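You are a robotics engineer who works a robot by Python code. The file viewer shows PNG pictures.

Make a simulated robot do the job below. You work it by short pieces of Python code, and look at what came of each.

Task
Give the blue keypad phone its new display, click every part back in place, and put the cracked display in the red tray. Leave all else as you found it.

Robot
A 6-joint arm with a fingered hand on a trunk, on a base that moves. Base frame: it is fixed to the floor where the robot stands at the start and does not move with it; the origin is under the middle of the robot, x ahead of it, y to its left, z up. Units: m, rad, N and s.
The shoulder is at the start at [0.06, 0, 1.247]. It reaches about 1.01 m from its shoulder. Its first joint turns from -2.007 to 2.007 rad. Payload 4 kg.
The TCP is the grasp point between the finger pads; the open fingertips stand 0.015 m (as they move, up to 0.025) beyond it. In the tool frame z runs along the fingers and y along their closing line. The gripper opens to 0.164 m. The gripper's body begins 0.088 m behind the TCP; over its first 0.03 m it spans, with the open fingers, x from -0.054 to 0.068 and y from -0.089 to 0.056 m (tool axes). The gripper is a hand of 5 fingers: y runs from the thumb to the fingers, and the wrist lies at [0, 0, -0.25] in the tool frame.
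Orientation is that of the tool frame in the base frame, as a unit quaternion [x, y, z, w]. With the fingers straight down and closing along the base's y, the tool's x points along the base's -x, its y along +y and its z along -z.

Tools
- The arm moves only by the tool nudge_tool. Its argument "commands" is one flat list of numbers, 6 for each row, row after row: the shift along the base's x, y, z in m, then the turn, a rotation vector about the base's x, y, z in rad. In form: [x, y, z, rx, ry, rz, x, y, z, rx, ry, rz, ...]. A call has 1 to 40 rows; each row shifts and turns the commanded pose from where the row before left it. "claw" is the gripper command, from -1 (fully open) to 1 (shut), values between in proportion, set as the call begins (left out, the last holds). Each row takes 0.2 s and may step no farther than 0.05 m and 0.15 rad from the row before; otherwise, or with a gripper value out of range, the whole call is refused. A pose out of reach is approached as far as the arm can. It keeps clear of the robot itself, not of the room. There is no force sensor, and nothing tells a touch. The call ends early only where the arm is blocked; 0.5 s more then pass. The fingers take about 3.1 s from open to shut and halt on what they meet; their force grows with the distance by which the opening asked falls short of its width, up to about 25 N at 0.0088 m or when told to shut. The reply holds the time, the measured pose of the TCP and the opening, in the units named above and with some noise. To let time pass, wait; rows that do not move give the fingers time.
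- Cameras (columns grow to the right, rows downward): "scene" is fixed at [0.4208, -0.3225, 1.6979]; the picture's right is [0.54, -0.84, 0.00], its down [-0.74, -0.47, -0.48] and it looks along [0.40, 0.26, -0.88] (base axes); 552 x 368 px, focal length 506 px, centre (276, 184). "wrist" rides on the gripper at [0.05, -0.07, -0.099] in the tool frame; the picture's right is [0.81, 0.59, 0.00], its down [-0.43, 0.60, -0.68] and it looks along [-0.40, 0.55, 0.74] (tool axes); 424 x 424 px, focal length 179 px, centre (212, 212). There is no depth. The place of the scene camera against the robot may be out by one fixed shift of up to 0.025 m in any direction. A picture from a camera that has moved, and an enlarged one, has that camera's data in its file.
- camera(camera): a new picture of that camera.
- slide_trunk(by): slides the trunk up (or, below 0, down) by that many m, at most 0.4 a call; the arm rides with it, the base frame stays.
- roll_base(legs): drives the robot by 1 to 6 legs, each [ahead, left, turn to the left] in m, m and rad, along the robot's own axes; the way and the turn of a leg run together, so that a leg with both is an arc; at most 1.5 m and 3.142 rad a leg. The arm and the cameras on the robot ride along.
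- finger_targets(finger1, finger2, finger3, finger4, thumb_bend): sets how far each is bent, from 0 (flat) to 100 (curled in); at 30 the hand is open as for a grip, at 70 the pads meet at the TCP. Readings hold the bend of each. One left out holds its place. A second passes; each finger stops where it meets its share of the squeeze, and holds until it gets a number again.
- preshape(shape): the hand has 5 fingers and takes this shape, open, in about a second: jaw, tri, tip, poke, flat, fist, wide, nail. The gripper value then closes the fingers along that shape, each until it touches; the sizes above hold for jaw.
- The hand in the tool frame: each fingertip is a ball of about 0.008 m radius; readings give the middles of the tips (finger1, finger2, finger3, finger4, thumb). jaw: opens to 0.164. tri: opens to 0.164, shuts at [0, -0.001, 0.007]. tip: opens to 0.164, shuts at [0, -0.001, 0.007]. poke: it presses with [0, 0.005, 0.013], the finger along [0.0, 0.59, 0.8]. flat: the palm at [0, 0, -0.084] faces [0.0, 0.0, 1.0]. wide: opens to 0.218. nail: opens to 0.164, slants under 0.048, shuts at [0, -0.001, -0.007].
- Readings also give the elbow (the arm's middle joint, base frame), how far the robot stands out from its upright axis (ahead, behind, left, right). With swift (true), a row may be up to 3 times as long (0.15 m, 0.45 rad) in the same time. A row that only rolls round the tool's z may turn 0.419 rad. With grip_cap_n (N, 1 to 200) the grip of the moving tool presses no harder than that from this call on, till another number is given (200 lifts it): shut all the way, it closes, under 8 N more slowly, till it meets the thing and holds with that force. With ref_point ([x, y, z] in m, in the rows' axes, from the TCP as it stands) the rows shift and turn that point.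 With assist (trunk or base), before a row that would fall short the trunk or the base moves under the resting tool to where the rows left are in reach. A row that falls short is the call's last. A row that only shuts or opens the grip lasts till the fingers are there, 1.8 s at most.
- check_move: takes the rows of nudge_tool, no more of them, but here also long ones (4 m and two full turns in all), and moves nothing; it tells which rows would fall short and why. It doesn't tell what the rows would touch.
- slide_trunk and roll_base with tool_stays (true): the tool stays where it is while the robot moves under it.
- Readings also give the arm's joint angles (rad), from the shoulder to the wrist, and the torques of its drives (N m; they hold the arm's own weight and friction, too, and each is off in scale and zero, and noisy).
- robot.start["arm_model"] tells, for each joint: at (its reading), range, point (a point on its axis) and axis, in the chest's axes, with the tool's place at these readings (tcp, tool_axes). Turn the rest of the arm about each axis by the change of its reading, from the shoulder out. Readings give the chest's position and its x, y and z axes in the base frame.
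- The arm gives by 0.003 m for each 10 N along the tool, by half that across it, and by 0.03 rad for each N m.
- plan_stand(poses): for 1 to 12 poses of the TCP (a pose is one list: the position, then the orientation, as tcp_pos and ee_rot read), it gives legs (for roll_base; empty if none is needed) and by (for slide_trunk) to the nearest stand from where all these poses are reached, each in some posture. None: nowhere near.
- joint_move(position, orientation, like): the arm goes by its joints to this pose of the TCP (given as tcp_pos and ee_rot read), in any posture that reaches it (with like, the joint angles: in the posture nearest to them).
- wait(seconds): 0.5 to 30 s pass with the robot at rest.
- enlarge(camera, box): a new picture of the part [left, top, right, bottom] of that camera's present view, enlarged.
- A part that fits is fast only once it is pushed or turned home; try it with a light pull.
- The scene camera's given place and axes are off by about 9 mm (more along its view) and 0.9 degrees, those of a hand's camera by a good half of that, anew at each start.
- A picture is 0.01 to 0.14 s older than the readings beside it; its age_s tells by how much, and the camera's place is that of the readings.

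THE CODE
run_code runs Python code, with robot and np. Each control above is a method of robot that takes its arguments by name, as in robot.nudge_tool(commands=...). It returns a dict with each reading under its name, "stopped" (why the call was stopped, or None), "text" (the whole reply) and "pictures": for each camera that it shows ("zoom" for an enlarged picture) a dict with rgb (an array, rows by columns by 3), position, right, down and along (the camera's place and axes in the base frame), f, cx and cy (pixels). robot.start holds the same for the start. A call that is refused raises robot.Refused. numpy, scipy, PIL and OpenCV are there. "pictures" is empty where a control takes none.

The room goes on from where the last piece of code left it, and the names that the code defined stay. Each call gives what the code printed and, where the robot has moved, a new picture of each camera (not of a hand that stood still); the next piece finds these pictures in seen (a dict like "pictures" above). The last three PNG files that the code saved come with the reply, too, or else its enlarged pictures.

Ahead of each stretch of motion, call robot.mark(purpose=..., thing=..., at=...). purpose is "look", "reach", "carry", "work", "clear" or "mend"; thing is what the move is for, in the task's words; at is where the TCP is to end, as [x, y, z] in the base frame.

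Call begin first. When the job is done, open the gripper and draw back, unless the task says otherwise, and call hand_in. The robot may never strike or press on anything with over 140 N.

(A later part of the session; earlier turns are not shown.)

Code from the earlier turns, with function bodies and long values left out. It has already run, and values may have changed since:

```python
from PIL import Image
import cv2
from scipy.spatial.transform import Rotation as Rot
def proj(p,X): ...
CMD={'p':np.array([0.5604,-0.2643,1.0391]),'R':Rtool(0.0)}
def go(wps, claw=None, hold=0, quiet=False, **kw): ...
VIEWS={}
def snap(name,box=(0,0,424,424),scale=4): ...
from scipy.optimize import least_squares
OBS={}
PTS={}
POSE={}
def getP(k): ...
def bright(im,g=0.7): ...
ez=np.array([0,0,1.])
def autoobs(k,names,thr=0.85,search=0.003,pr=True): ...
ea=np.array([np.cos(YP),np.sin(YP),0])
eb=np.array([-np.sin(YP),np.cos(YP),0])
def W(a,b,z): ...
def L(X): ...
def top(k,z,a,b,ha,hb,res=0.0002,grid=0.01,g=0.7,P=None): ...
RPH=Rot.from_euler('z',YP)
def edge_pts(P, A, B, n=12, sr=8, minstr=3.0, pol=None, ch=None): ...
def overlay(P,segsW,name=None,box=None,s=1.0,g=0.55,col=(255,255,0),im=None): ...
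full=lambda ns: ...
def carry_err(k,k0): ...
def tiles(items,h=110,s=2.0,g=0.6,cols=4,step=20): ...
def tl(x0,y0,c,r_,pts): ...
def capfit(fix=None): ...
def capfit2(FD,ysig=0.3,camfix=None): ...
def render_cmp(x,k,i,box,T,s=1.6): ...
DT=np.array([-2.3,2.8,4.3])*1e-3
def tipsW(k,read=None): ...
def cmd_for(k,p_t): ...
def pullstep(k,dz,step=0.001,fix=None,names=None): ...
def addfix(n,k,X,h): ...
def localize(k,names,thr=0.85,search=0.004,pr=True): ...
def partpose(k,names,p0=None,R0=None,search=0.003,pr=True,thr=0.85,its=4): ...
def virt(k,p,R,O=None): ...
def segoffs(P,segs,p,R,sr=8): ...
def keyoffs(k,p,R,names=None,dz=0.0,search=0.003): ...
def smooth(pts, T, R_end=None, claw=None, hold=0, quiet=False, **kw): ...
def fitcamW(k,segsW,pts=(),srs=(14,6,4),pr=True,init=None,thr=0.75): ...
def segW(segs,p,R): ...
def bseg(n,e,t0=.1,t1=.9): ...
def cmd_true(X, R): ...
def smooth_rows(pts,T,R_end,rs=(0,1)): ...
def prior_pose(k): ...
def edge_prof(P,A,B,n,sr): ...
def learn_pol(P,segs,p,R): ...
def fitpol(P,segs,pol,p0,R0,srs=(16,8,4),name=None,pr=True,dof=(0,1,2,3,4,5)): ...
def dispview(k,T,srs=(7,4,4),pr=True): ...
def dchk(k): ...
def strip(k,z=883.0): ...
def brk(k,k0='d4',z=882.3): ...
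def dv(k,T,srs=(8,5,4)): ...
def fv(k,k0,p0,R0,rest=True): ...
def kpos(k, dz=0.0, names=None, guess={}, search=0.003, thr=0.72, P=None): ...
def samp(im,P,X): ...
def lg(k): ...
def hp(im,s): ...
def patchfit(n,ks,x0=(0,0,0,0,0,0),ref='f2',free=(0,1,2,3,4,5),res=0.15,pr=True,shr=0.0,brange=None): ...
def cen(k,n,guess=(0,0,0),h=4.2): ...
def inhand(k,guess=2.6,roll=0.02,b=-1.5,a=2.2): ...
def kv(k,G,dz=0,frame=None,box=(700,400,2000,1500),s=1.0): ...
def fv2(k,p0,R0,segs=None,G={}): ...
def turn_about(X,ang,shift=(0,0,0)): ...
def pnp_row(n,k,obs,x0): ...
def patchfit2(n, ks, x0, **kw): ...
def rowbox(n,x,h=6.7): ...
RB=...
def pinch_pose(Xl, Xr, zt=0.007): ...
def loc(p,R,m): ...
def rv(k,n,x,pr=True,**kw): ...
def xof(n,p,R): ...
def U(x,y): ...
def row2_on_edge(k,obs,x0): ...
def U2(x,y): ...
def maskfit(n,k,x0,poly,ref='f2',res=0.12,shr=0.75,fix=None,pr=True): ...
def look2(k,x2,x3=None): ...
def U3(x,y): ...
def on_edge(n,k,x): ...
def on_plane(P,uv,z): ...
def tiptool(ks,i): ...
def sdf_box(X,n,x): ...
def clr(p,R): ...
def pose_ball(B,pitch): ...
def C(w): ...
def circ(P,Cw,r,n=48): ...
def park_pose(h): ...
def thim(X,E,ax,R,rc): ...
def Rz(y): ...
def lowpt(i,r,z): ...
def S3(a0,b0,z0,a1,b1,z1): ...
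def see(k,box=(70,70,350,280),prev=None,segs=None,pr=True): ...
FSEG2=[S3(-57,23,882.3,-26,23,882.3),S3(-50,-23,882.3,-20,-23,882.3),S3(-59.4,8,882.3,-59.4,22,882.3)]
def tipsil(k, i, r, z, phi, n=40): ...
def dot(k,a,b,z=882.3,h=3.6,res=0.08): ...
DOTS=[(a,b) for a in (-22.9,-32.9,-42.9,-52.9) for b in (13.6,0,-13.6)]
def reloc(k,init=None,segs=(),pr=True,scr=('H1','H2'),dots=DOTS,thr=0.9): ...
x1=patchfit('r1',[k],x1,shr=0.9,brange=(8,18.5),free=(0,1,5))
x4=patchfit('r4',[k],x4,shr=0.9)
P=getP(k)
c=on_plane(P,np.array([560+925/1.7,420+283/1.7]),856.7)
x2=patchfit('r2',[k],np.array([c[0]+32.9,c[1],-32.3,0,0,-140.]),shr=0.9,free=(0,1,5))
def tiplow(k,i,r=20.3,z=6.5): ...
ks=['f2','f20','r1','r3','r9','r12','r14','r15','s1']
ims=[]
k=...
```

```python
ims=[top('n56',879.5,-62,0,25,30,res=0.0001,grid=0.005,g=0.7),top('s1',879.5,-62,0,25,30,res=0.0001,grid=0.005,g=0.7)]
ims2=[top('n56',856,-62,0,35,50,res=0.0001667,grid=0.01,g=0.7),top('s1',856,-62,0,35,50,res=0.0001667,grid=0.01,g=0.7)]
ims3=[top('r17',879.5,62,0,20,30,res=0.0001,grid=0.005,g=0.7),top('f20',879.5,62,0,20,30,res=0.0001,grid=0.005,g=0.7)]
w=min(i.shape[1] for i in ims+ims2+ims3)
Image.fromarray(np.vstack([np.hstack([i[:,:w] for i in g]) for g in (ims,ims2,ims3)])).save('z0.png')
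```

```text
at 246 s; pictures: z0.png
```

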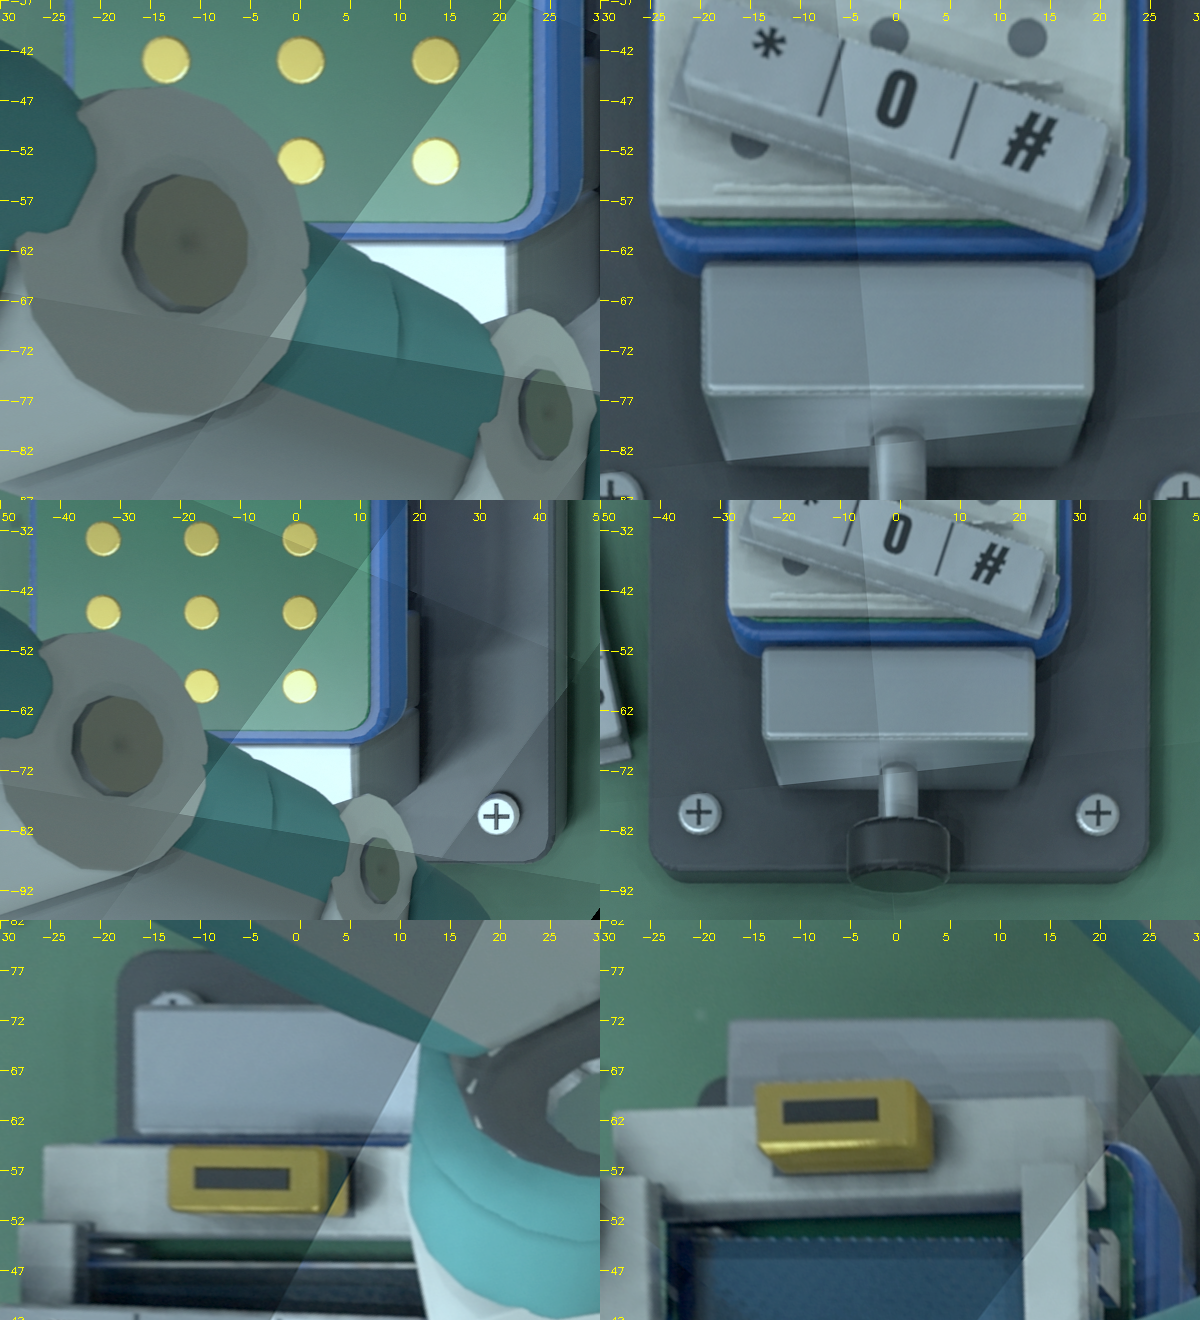

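```python
def cmd_of(k,p,R):
    pk,Rk=POSE[k]; cp,cR=VIEWS[k]['cmd']; return cp+(p+R.apply(DT))-(pk+Rk.apply(DT))
def see(k,box=(70,70,350,280),names=('H1','H2','M1'),pr=True):
    snap(k,box,6); localize(k,list(names),thr=0.68,pr=False); p,R=POSE[k]; r=VIEWS[k]['read']; p0,R0=prior_pose(k)
    if pr: print(k,'t',r['clock'],'tcp',L(p),'err',np.round(RPH.inv().apply(p-p0)*1e3,2),'rot',np.round(RPH.inv().apply((R*R0.inv()).as_rotvec()),4),list(OBS[k]),r['bend'],r['joint torques'])
def framepose(k,thr=0.9):
    D=[(a,b,dot(k,a,b,h=5)) for a,b in DOTS]; D=np.array([(a,b,d[0]-a,d[1]-b) for a,b,d in D if d and d[2]>thr])
    if len(D)<2: return D
    A=np.zeros((2*len(D),3)); A[0::2,0]=1;A[0::2,2]=-D[:,1];A[1::2,1]=1;A[1::2,2]=D[:,0]
    x=np.linalg.lstsq(A,D[:,2:].ravel(),rcond=None)[0]; return np.round(x,3),len(D),np.round(D.mean(0),2)
def pic(k,segs=(),c=(-28,0,886),h=330,s=1.6,name='z0.png'):
    P=getP(k); u=proj(P,W(*c)).astype(int); overlay(P,segs,name,(max(u[0]-h,0),max(u[1]-h,0),u[0]+h,u[1]+h),s,g=0.7)
k='s1'; print(framepose(k))
x1=patchfit('r1',[k],x1,shr=0.9,brange=(8,18.5),free=(0,1,5)); x4=patchfit('r4',[k],x4,shr=0.9)
print(tiplow(k,2),tiplow(k,3))
mid34=(lowpt(2,20.3,6.5)+lowpt(3,20.3,6.5))/2
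R_=CMD['R']; pd=W(-23.1,0.1,889.7)-POSE[k][1].apply(mid34); tgt=cmd_of(k,pd,POSE[k][1])
robot.mark(purpose='mend',thing='key row 1-2-3',at=[float(v) for v in tgt])
r=smooth([tgt+ez*0.004,tgt],1.6,hold=1,quiet=True)
k='s2'; see(k); print(tiplow(k,2),tiplow(k,3)); print(framepose(k))
x4=patchfit('r4',[k],x4,shr=0.9)
pic(k,segW(RB,*rowbox('r1',x1)))
```

```text
(array([ 0.537,  0.304, -0.018]), 5, array([-34.9 ,   2.72,   0.59,   0.93]))
r1 ['s1'] [ -0.42   0.25   1.3    0.     0.   -52.48] rms 0.2
r4 ['s1'] [ -0.37   0.15   1.25   0.47   1.36 -30.9 ] rms 0.15
[-18.14  15.81 903.64] [-32.15  -8.68 903.7 ]
s2 t 247.9 tcp [-43.12   9.62 912.23] err [-0.23 -0.05 -0.7 ] rot [-0.0001 -0.      0.0003] ['H1', 'H2'] [1.0, 15.0, 64.0, 64.0, 32.0] [0.2, -18.44, -0.57, -4.76, -0.14, 0.06, 0.12]
[-15.73  12.4  890.51] [-29.75 -12.09 890.56]
(array([ 0.611,  0.276, -0.019]), 4, array([-32.9 ,   3.4 ,   0.68,   0.91]))
r4 ['s2'] [ -0.4    0.14   1.36   0.36   1.3  -30.94] rms 0.14
at 248 s; pictures: scene, wrist, z0.png
```

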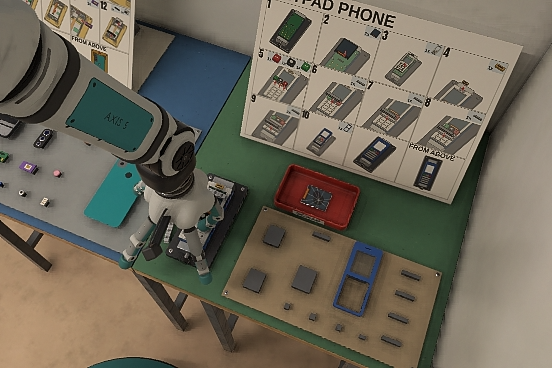

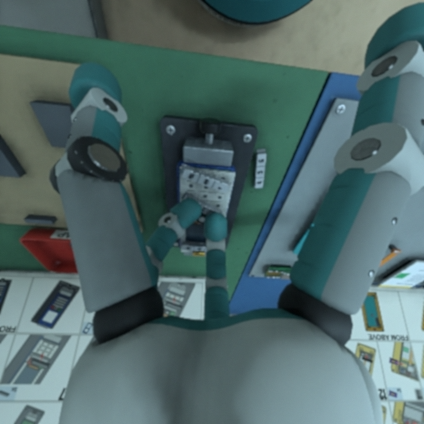

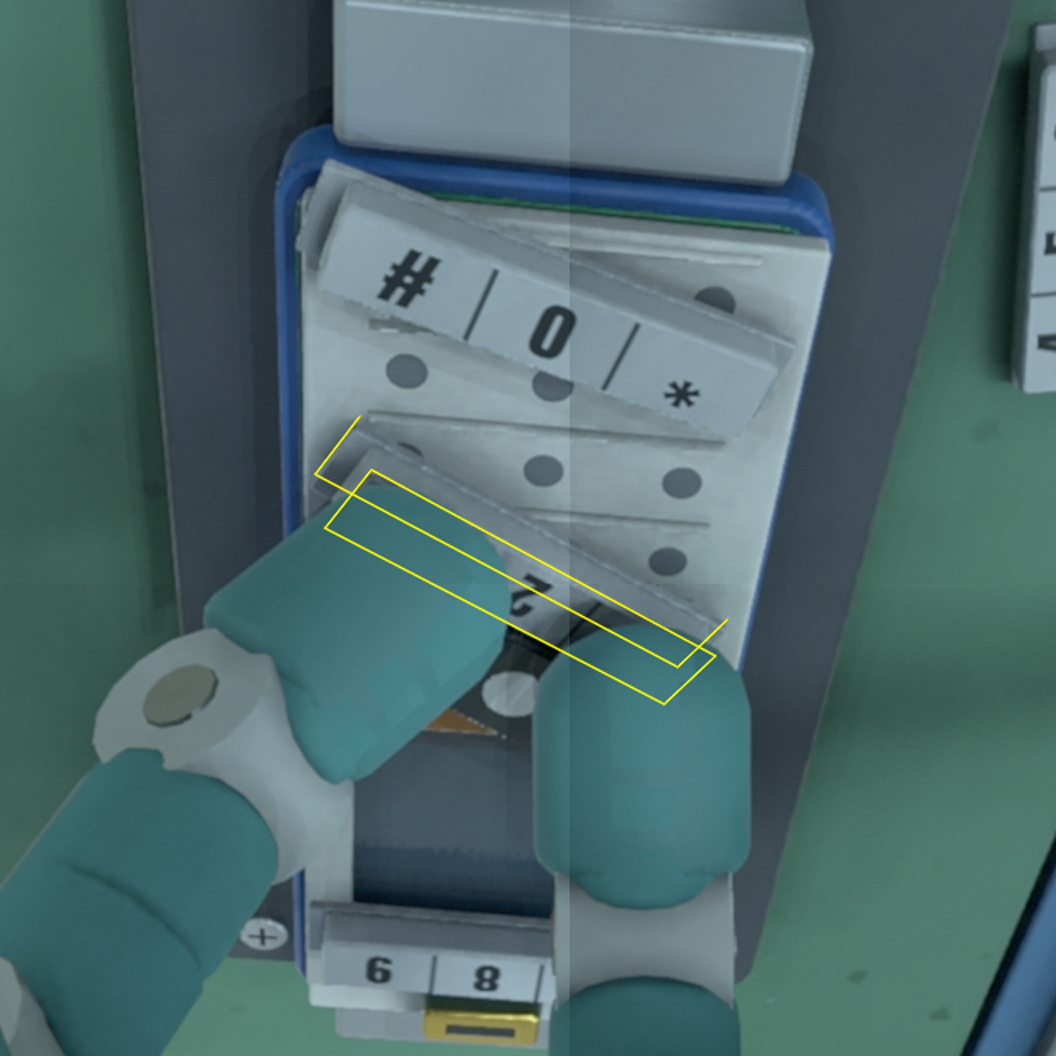

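```python
xa=patchfit('r1',['s2'],x1,shr=0.9,brange=(-2.6,4.5),free=(0,1)); xb=patchfit('r1',['s1'],x1,shr=0.9,brange=(2,9),free=(0,1))
print(L(getP('s2')['position']),L(getP('s1')['position']))
for k in ('s1','s2'): print(k,np.round(RPH.inv().apply(np.array(VIEWS[k]['read']['tcp_pos'])-VIEWS[k]['cmd'][0])*1e3,1),VIEWS[k]['read']['fingertips'][2:4],VIEWS[k]['read']['chest position'])
ims=[top(k,890.3,-22.9,0,14,22,res=0.00004,grid=0.005,g=0.8) for k in ('s1','s2')]
Image.fromarray(np.vstack(ims)).save('z0.png')
```

```text
r1 ['s2'] [ -0.25   0.18   1.3    0.     0.   -52.48] rms 0.55
r1 ['s1'] [ -0.93   0.52   1.3    0.     0.   -52.48] rms 0.5
[-134.35   -3.41 1014.68] [-136.75    0.   1027.83]
s1 [-0.9  1.3 -0.5] [[-0.0124, 0.0164, 0.0058], [-0.0194, -0.0071, 0.0074]] [0.1594, 0.0004, 1.2465]
s2 [-0.   0.9  0.4] [[-0.0124, 0.0164, 0.0058], [-0.0194, -0.0071, 0.0074]] [0.1595, 0.0004, 1.2465]
at 248 s; pictures: z0.png
```

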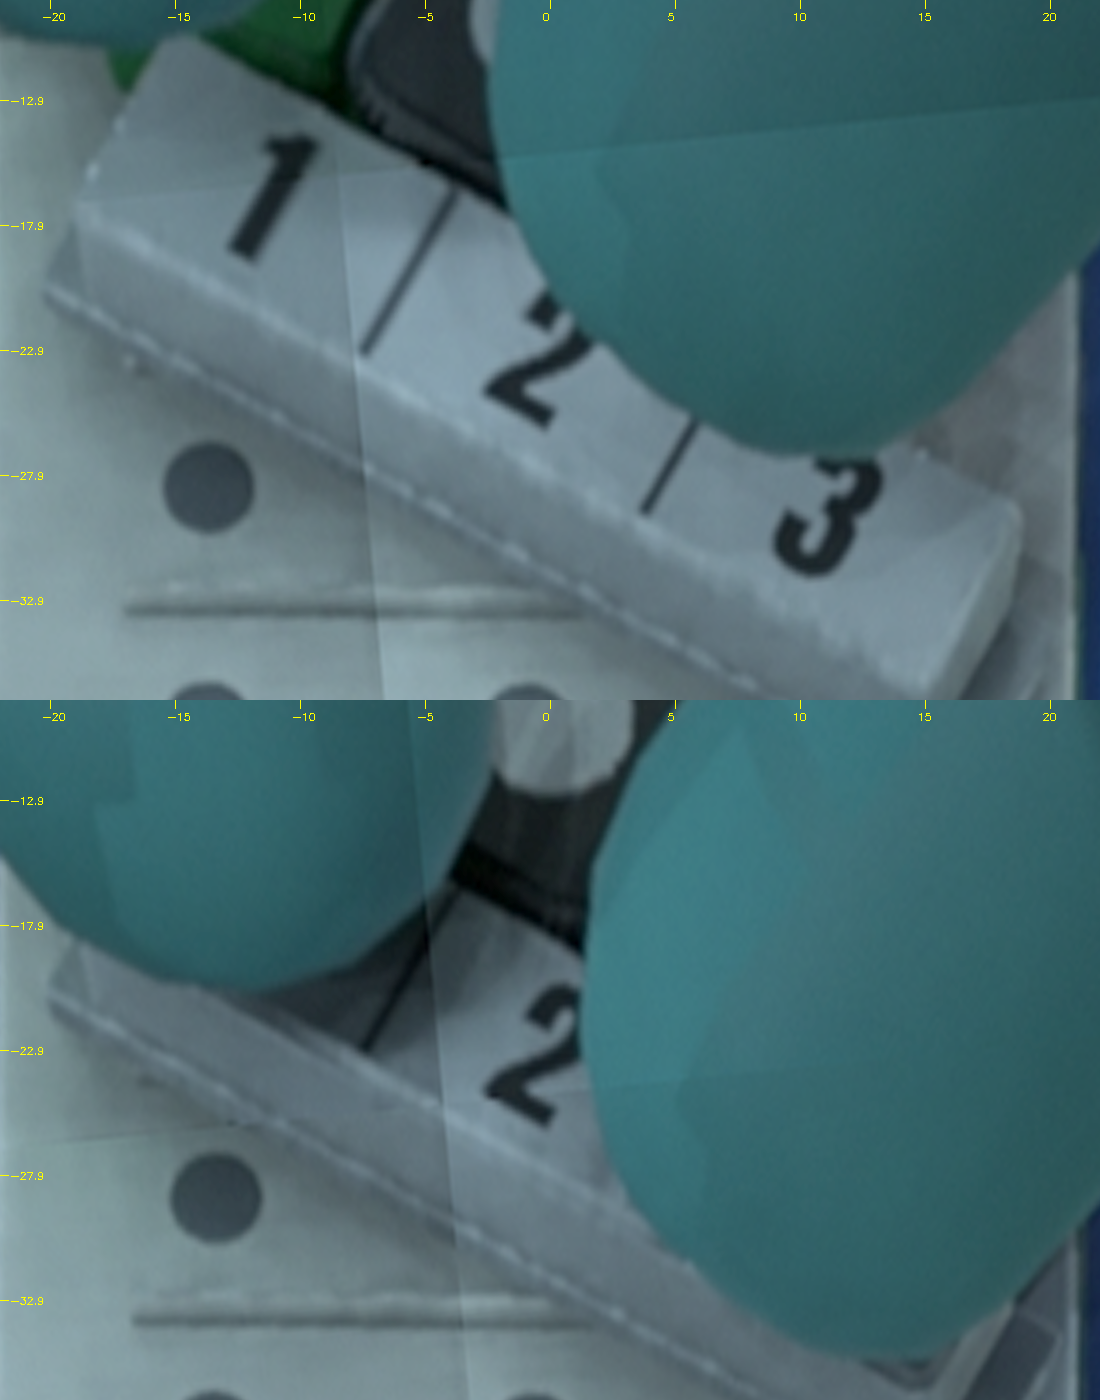

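```python
def arc(k,Cw,ang,T,shift=(0,0,0),hold=1):
    # turn the hand about the vertical through Cw (map), using view k to relate command and map
    pk,Rk=POSE[k]; off=VIEWS[k]['cmd'][0]-(pk+Rk.apply(DT)); Cc=Cw+off
    n=int(round(T/0.2)); s=0.5-0.5*np.cos(np.pi*np.arange(1,n+1)/n); p0,R0=CMD['p'],CMD['R']; w=[]
    for x in s:
        dR=Rot.from_rotvec([0,0,ang*x]); w.append((Cc+dR.apply(p0-Cc)+RPH.apply(np.array(shift)*1e-3)*x,dR*R0,0.0499))
    return w
go([(CMD['p']-ez*0.0006,None,0.001)],quiet=True)
w=arc('s2',W(-23.1,0.1,890),0.525,2.4)
robot.mark(purpose='mend',thing='key row 1-2-3',at=[float(v) for v in w[-1][0]])
go(w,hold=1,quiet=True)
k='s3'; see(k); print(tiplow(k,2),tiplow(k,3)); print(framepose(k))
x4=patchfit('r4',[k],x4,shr=0.9)
x1=patchfit('r1',[k],np.array([0,0,1.0,0,0,0.]),shr=0.9,brange=(-2.6,7),free=(0,1,5))
pic(k,segW(RB,*rowbox('r1',x1)))
Image.fromarray(top(k,890.0,-22.9,0,20,26,res=0.00005,grid=0.005,g=0.8)).save('z1.png')
```

```text
s3 t 251.2 tcp [-45.17  -2.59 910.97] err [-0.18  0.39  0.07] rot [-0.0002  0.      0.0008] ['H1', 'H2'] [1.0, 15.0, 64.0, 64.0, 32.0] [-0.14, -18.04, -0.6, -5.03, -0.21, 0.14, 0.2]
[-22.76  13.55 889.36] [-22.65 -14.66 889.37]
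(array([ 0.547,  0.444, -0.013]), 3, array([-36.23,   0.  ,   0.55,   0.92]))
r4 ['s3'] [ -0.25   0.18   1.01   0.41   0.   -30.88] rms 0.14
r1 ['s3'] [0.04 0.91 1.   0.   0.   1.87] rms 1.09
at 251 s; pictures: scene, wrist, z0.png, z1.png
```

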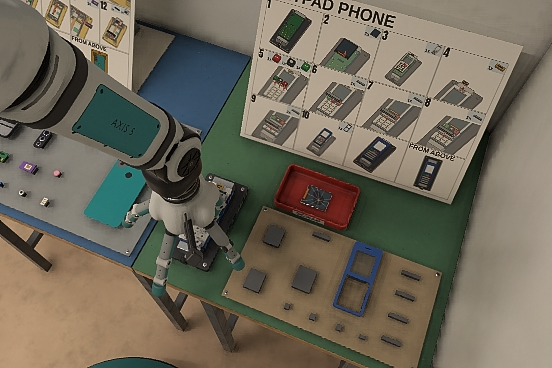

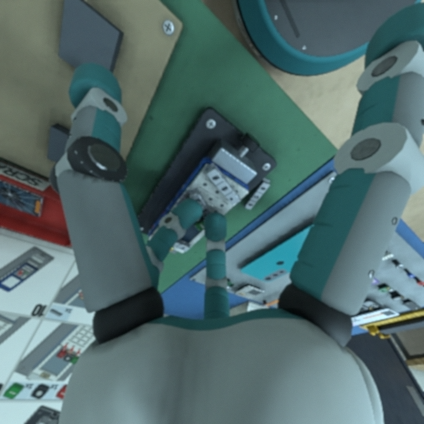

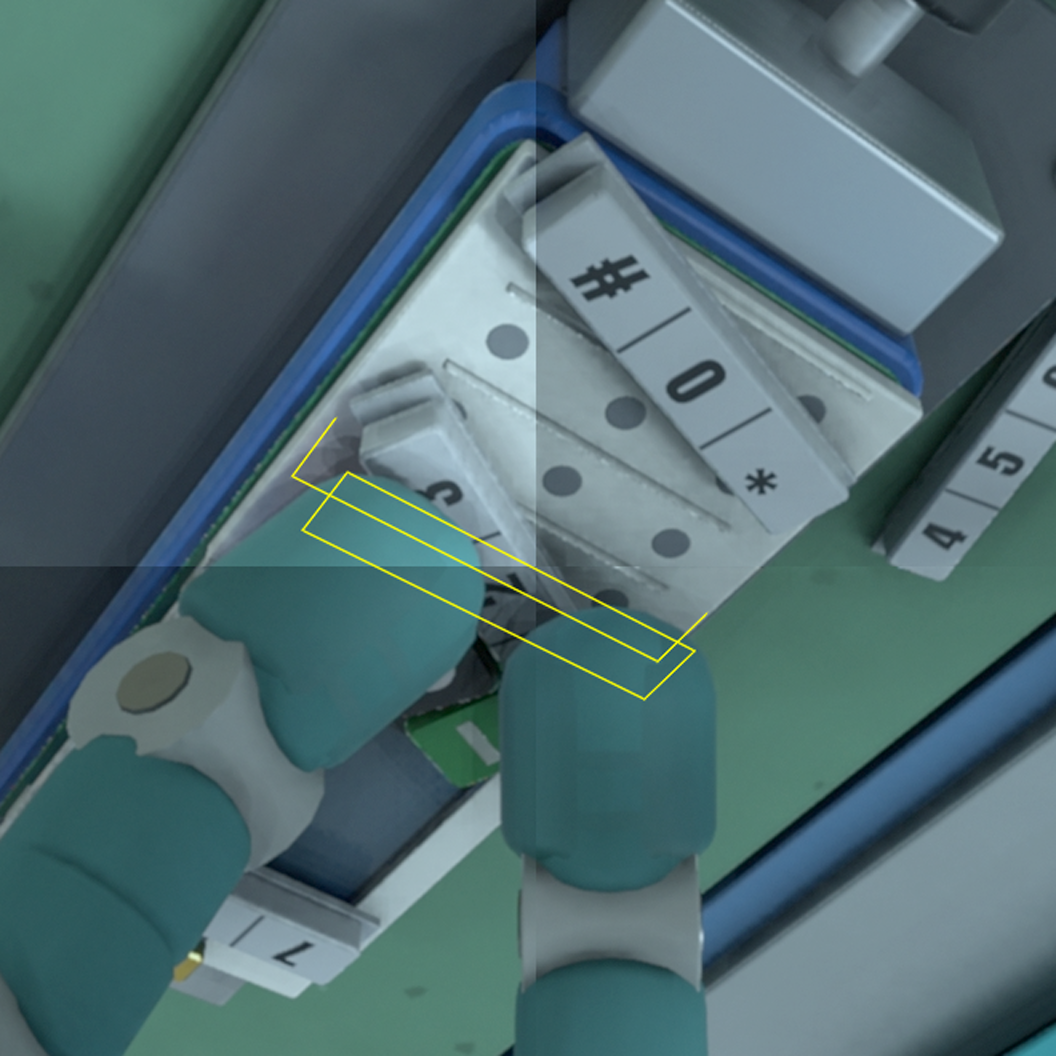

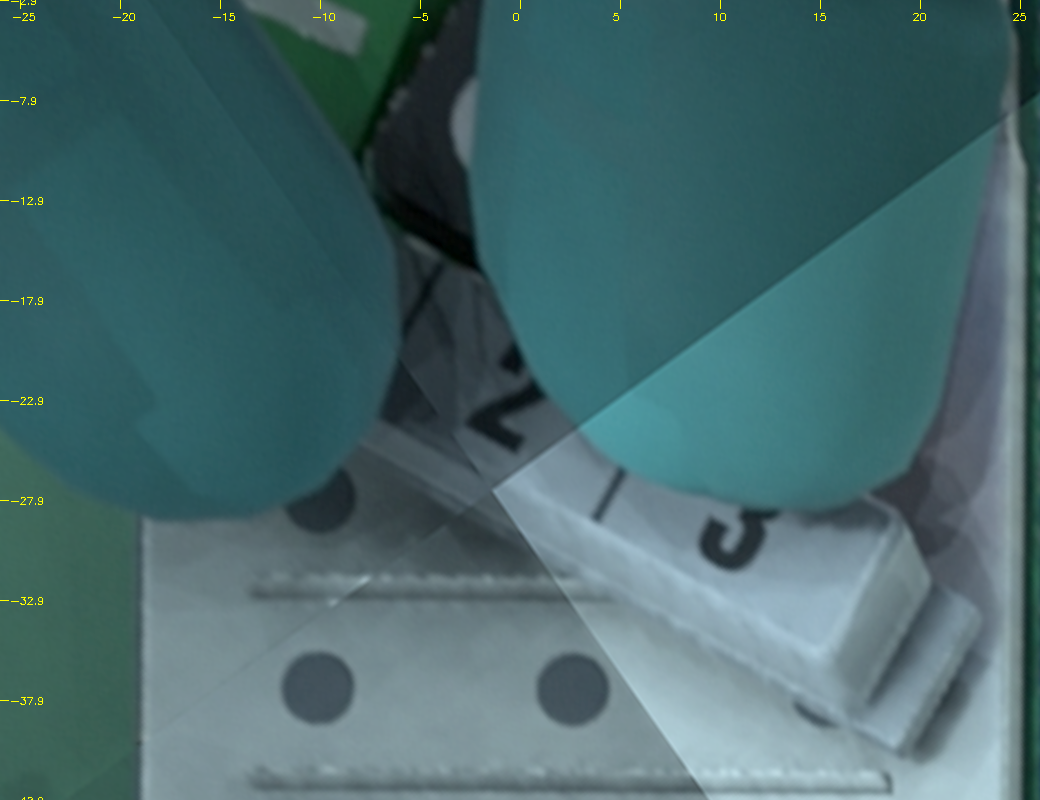

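```python
w=arc('s3',W(-22.8,-0.4,890),-0.525,1.8,shift=(-0.3,0.5,0.4))
tgt=w[-1][0]-ez*0.0025
robot.mark(purpose='mend',thing='key row 1-2-3',at=[float(v) for v in tgt])
go(w+[(tgt,None,0.0009)],hold=1,quiet=True)
k='s4'; see(k); print(tiplow(k,2),tiplow(k,3)); print(framepose(k))
x1=patchfit('r1',[k],np.array([-0.25,0.18,1.3,0,0,-52.5]),shr=0.9,brange=(-1.5,4.5),free=(0,1))
ims=[top(k,890.3,-22.9,0,14,22,res=0.00004,grid=0.005,g=0.8) for k in ('s2','s4')]
Image.fromarray(np.vstack(ims)).save('z0.png')
```

```text
s4 t 254.3 tcp [-43.55  10.12 910.48] err [-0.44  0.01  0.42] rot [-0.0004  0.0001  0.001 ] ['H1', 'H2'] [1.0, 15.0, 64.0, 64.0, 32.0] [0.3, -18.06, -0.73, -4.32, -0.21, 0.04, 0.23]
[-16.11  12.71 888.81] [-30.21 -11.72 888.94]
(array([ 0.536,  0.235, -0.02 ]), 4, array([-32.9 ,   3.4 ,   0.6 ,   0.89]))
r1 ['s4'] [ -0.3    0.12   1.3    0.     0.   -52.5 ] rms 0.72
at 254 s; pictures: scene, wrist, z0.png
```

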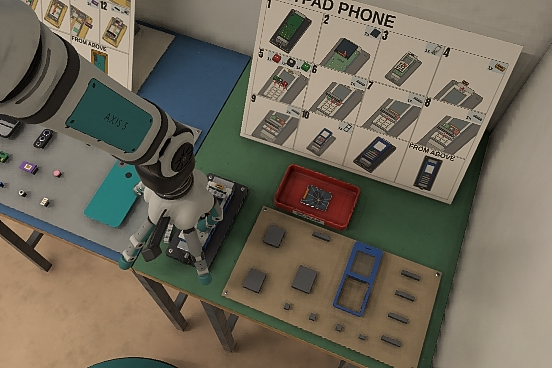

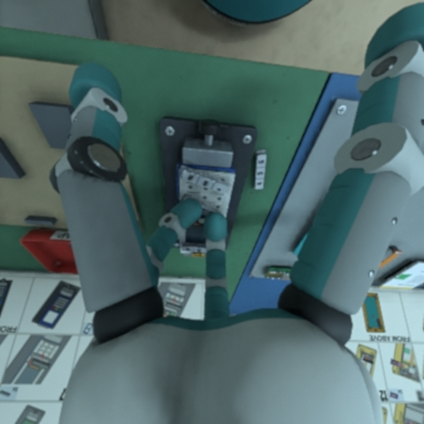

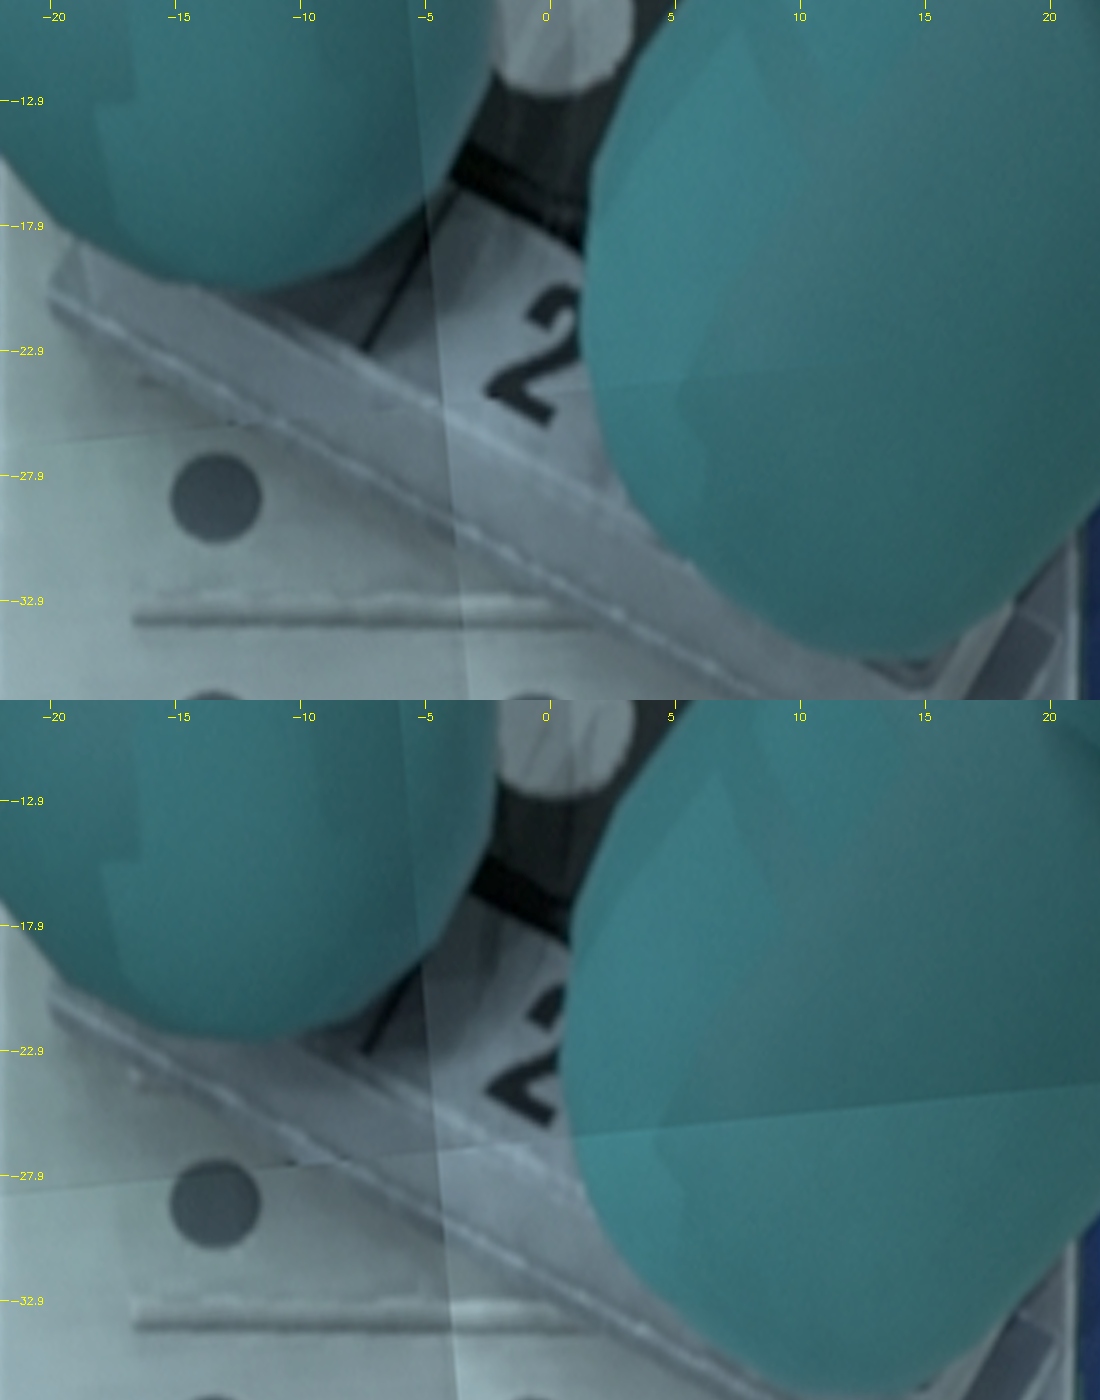

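```python
w=arc('s4',W(-23.2,0.2,890),0.12,0.8)
robot.mark(purpose='mend',thing='key row 1-2-3',at=[float(v) for v in w[-1][0]])
go(w,hold=0,quiet=True)
k='s5'; see(k); print(tiplow(k,2),tiplow(k,3),L(CMD['p'])); print(framepose(k))
ims=[top(k,890.3,-22.9,0,14,22,res=0.00004,grid=0.005,g=0.8) for k in ('s4','s5')]
Image.fromarray(np.vstack(ims)).save('z0.png')
```

```text
s5 t 255.6 tcp [-43.46   7.5  910.24] err [-0.18  0.14  0.3 ] rot [ 0.0001  0.     -0.0001] ['H1', 'H2'] [1.0, 15.0, 65.0, 64.0, 32.0] [0.02, -17.35, -0.67, -3.68, -0.12, 0.16, 0.18]
[-16.53  13.38 888.58] [-27.6  -12.57 888.69] [-42.64   4.54 909.43]
(array([ 0.249, -0.211, -0.015]), 3, array([-36.23,   0.  ,   0.25,   0.33]))
at 256 s; pictures: scene, wrist, z0.png
```

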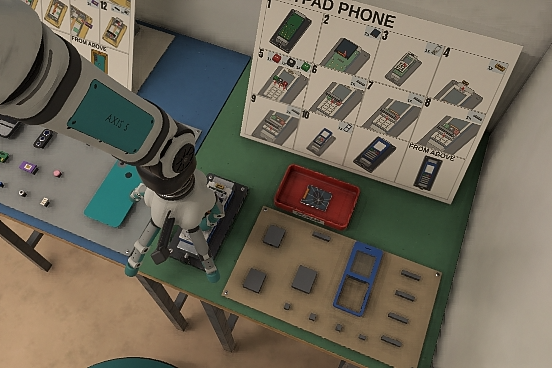

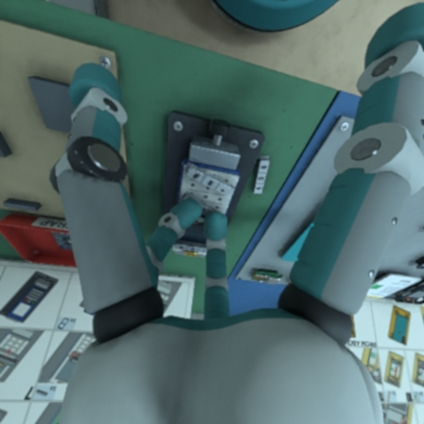

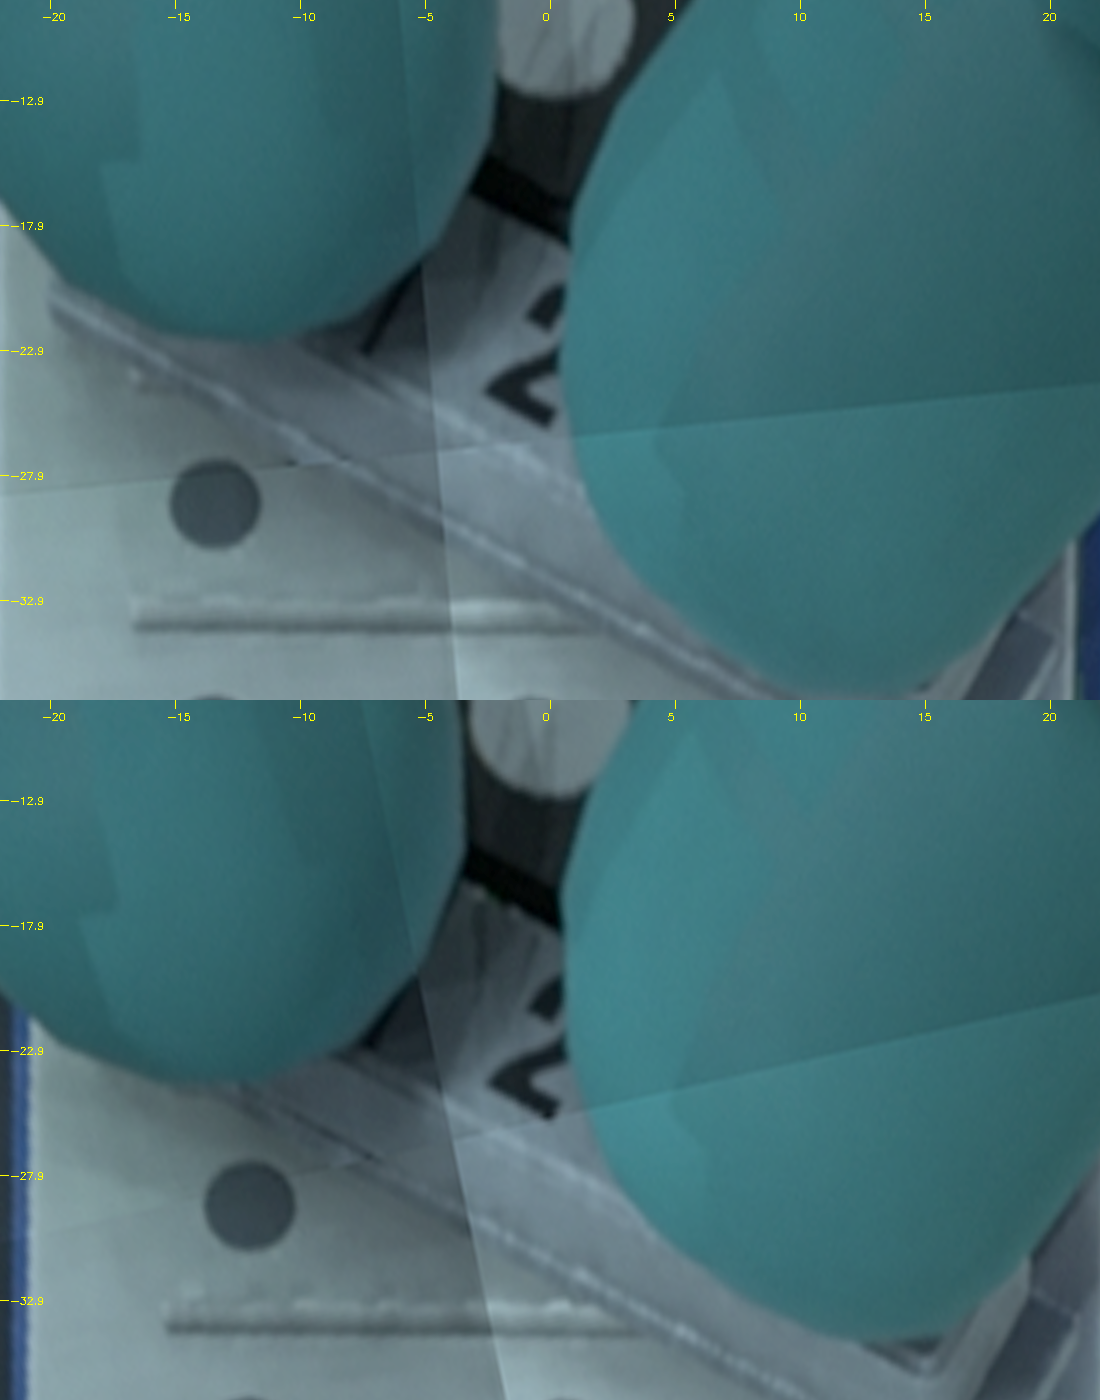

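```python
def tri_dot(ks,a,b):
    U_=[]
    for k in ks:
        d=dot(k,a,b,h=5)
        if not d or d[2]<0.9: return None
        U_.append(proj(getP(k),W(d[0],d[1],882.3)))
    s=least_squares(lambda x: np.concatenate([proj(getP(k),W(*x))-u for k,u in zip(ks,U_)]),[a,b,882.3]); return np.round(s.x,2),np.round(np.abs(s.fun).max(),2)
for ab in [(-32.9,13.6),(-32.9,0),(-42.9,-13.6)]: print(ab,tri_dot(['s2','s3'],*ab),tri_dot(['s1','s3'],*ab))
x4=patchfit('r4',['s2','s3'],x4,shr=0.9); x4=patchfit('r4',['s1','s3'],x4,shr=0.9)
x4b=patchfit('r4',['s5'],x4,shr=0.9,free=(0,1,5)); x4b=patchfit('r4',['s4'],x4,shr=0.9,free=(0,1,5))
xx=patchfit('r1',['s1','s3'],np.array([-0.3,0.2,1.3,0,0,-52.5]),shr=1.6,brange=(-18,-5),free=(0,1,2,5))
for k in ('s2','s3','s4','s5'): print(k,VIEWS[k]['read']['fingertips'][2:4],VIEWS[k]['read']['ee_rot'],np.round(RPH.inv().apply((Rot.from_quat(VIEWS[k]['read']['ee_rot'])*VIEWS[k]['cmd'][1].inv()).as_rotvec()),4),np.round(RPH.inv().apply(np.array(VIEWS[k]['read']['tcp_pos'])-VIEWS[k]['cmd'][0])*1e3,1))
ims=[bright(getP(k)['rgb'],0.7)[600:1000,650:1150] for k in ('s2','s4','s5')]
Image.fromarray(cv2.resize(np.vstack([np.hstack(ims[:2]),np.hstack([ims[2],ims[2]*0])]),None,fx=1.55,fy=1.55,interpolation=cv2.INTER_CUBIC)).save('z0.png')
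```

```text
(-32.9, 13.6) (array([-32.15,  14.49, 882.25]), np.float64(0.08)) (array([-32.14,  14.52, 882.17]), np.float64(0.12))
(-32.9, 0) (array([-32.29,   0.9 , 882.33]), np.float64(0.09)) (array([-32.31,   0.9 , 882.32]), np.float64(0.04))
(-42.9, -13.6) (array([-42.42, -12.52, 882.05]), np.float64(0.05)) (array([-42.43, -12.52, 882.02]), np.float64(0.11))
r4 ['s2', 's3'] [ -0.25   0.15   1.06   0.5    0.32 -30.84] rms 0.15
r4 ['s1', 's3'] [ -0.27   0.15   1.06   0.46   0.39 -30.86] rms 0.15
r4 ['s5'] [ -0.19   0.15   1.06   0.46   0.39 -30.75] rms 0.17
r4 ['s4'] [ -0.24   0.16   1.06   0.46   0.39 -30.84] rms 0.15
r1 ['s1', 's3'] [ -0.1    0.14   1.18   0.     0.   -51.8 ] rms 0.68
s2 [[-0.0124, 0.0164, 0.0058], [-0.0194, -0.0071, 0.0074]] [0.318, 0.948, -0.001, -0.002] [0.0002 0.0045 0.0026] [-0.   0.9  0.4]
s3 [[-0.0124, 0.0164, 0.0058], [-0.0188, -0.0064, 0.006]] [0.062, 0.998, 0.0, 0.0] [-0.      0.      0.0008] [-0.5 -1.1 -0.2]
s4 [[-0.012, 0.0158, 0.0074], [-0.019, -0.0063, 0.0068]] [0.32, 0.947, -0.002, 0.0] [-0.0035  0.002  -0.0018] [-0.4  1.   0.4]
s5 [[-0.01, 0.0152, 0.0062], [-0.0197, -0.006, 0.0058]] [0.262, 0.965, -0.002, 0.0] [-0.0036  0.0017 -0.0003] [ 1.  -0.1  0.7]
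at 256 s; pictures: z0.png
```

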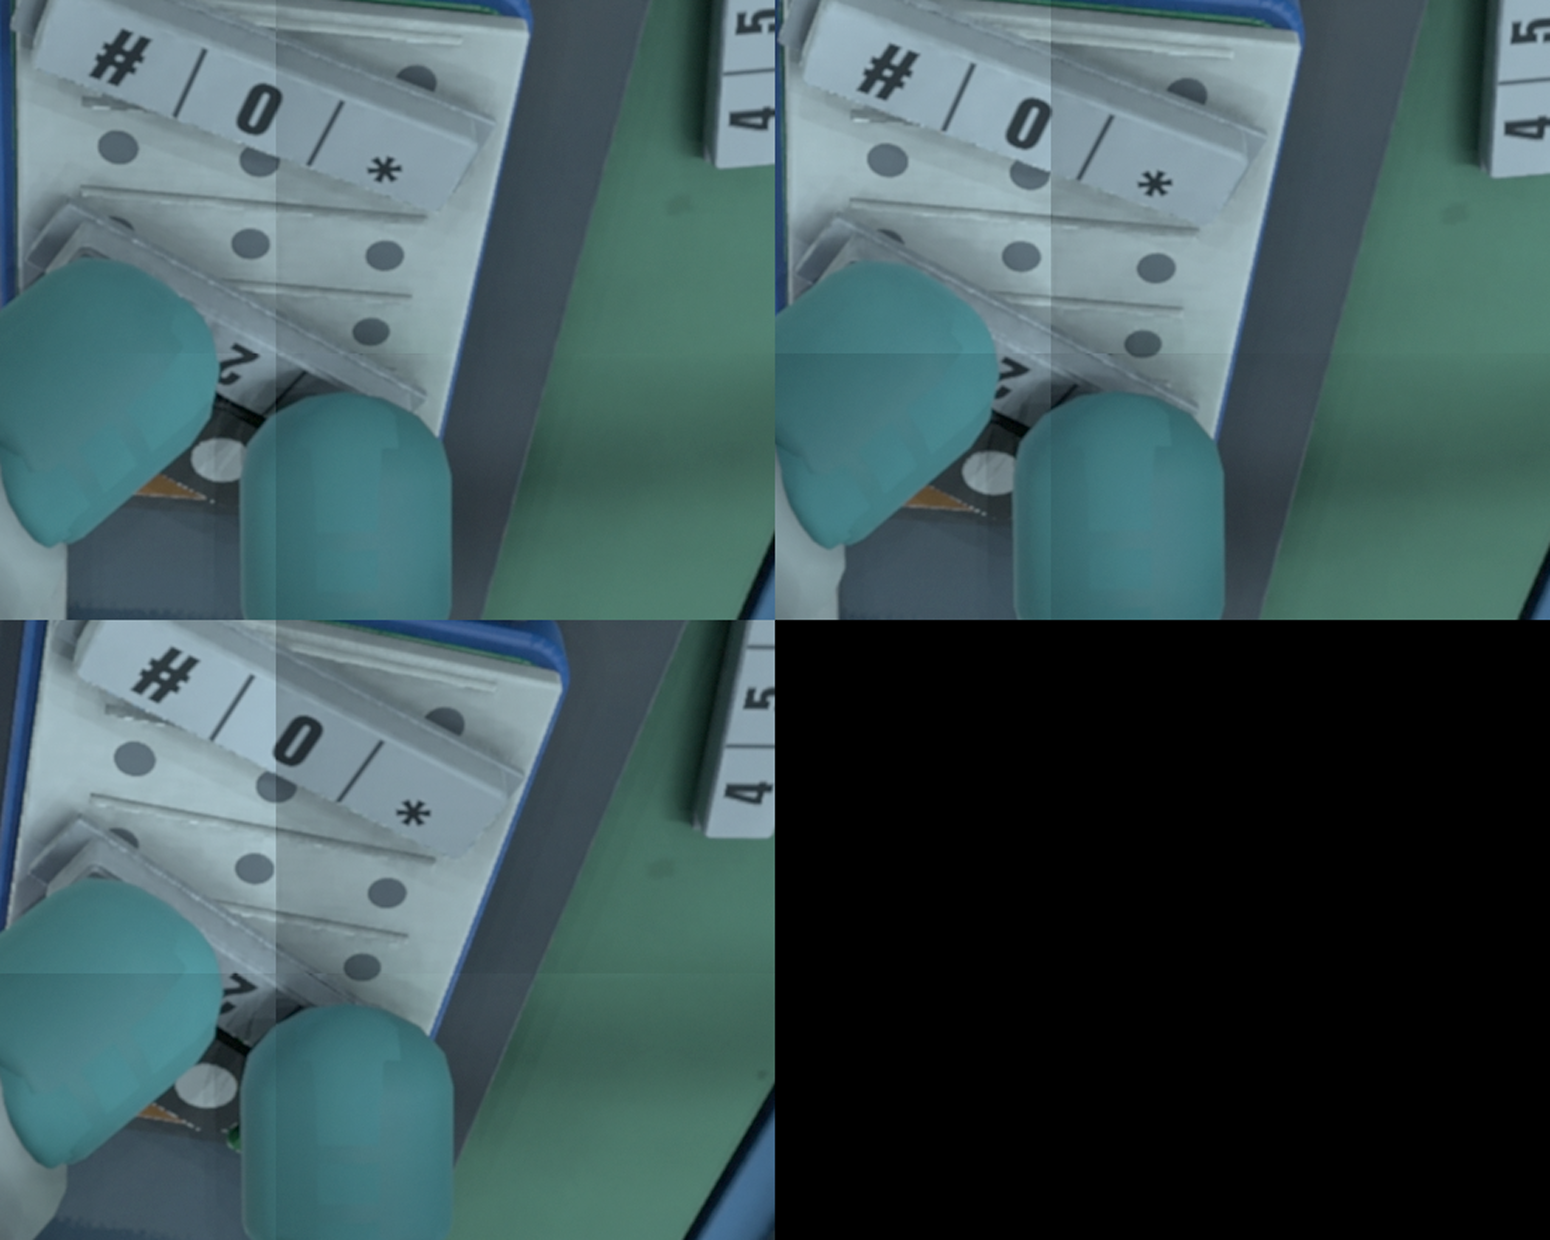

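```python
def r1yaw(k,c=(-23.2,0.2),y0=-0.52,z=883.4,n='r1'):
    # yaw and offset of the row from its near bottom edge
    P=getP(k); R=RPH*Rot.from_rotvec([0,0,y0]); p=W(c[0],c[1],z)
    E=edge_pts(P,loc(p,R,(-4.25,-18,0)),loc(p,R,(-4.25,10,0)),n=20,sr=10,minstr=1.0)
    Q=np.array([on_plane(P,e[1],z) for e in E]); q=R.inv().apply([W(*t)-p for t in Q])*1e3
    s=least_squares(lambda x:q[:,0]-x[0]+x[1]*q[:,1],[-4.25,0],loss='cauchy',f_scale=0.1); return round(y0+s.x[1],3),round(s.x[0],2),len(E),round(float(np.median(np.abs(s.fun))),2)
for k in ('s1','s2','s3','s4','s5'): print(k,r1yaw(k))
go([(CMD['p']-ez*0.001,None,0.001)],quiet=True)
w=arc('s5',W(-23.2,0.2,890),0.12,0.8,shift=(-0.5,0,0))
robot.mark(purpose='mend',thing='key row 1-2-3',at=[float(v) for v in w[-1][0]])
go(w,hold=1,quiet=True)
k='s6'; see(k); print(tiplow(k,2),tiplow(k,3),L(CMD['p'])); print(framepose(k),VIEWS[k]['read']['fingertips'][2:4])
ims=[top(k,890.3,-22.9,0,14,22,res=0.00004,grid=0.005,g=0.8) for k in ('s5','s6')]
Image.fromarray(np.vstack(ims)).save('z0.png'); pic(k,name='z1.png')
```

```text
s1 (np.float64(-0.517), np.float64(-3.1), 20, 0.02)
s2 (np.float64(-0.514), np.float64(-3.01), 20, 0.03)
s3 (np.float64(-0.52), np.float64(-3.03), 20, 0.05)
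s4 (np.float64(-0.558), np.float64(-3.05), 19, 0.34)
s5 (np.float64(-0.576), np.float64(-3.05), 15, 0.16)
s6 t 258.0 tcp [-44.68   4.77 910.13] err [-0.17 -0.49  0.92] rot [-0.      0.0001  0.    ] ['H1', 'H2'] [1.0, 15.0, 64.0, 67.0, 32.0] [0.48, -15.84, -0.41, -2.4, -0.22, 0.65, 0.19]
[-18.55  13.92 888.61] [-26.39 -13.18 888.63] [-43.96   2.49 908.43]
(array([ 0.2  , -0.29 , -0.016]), 3, array([-32.9 ,   4.53,   0.27,   0.25])) [[-0.0117, 0.0159, 0.0059], [-0.0141, -0.0058, 0.0064]]
at 258 s; pictures: scene, wrist, z0.png, z1.png
```

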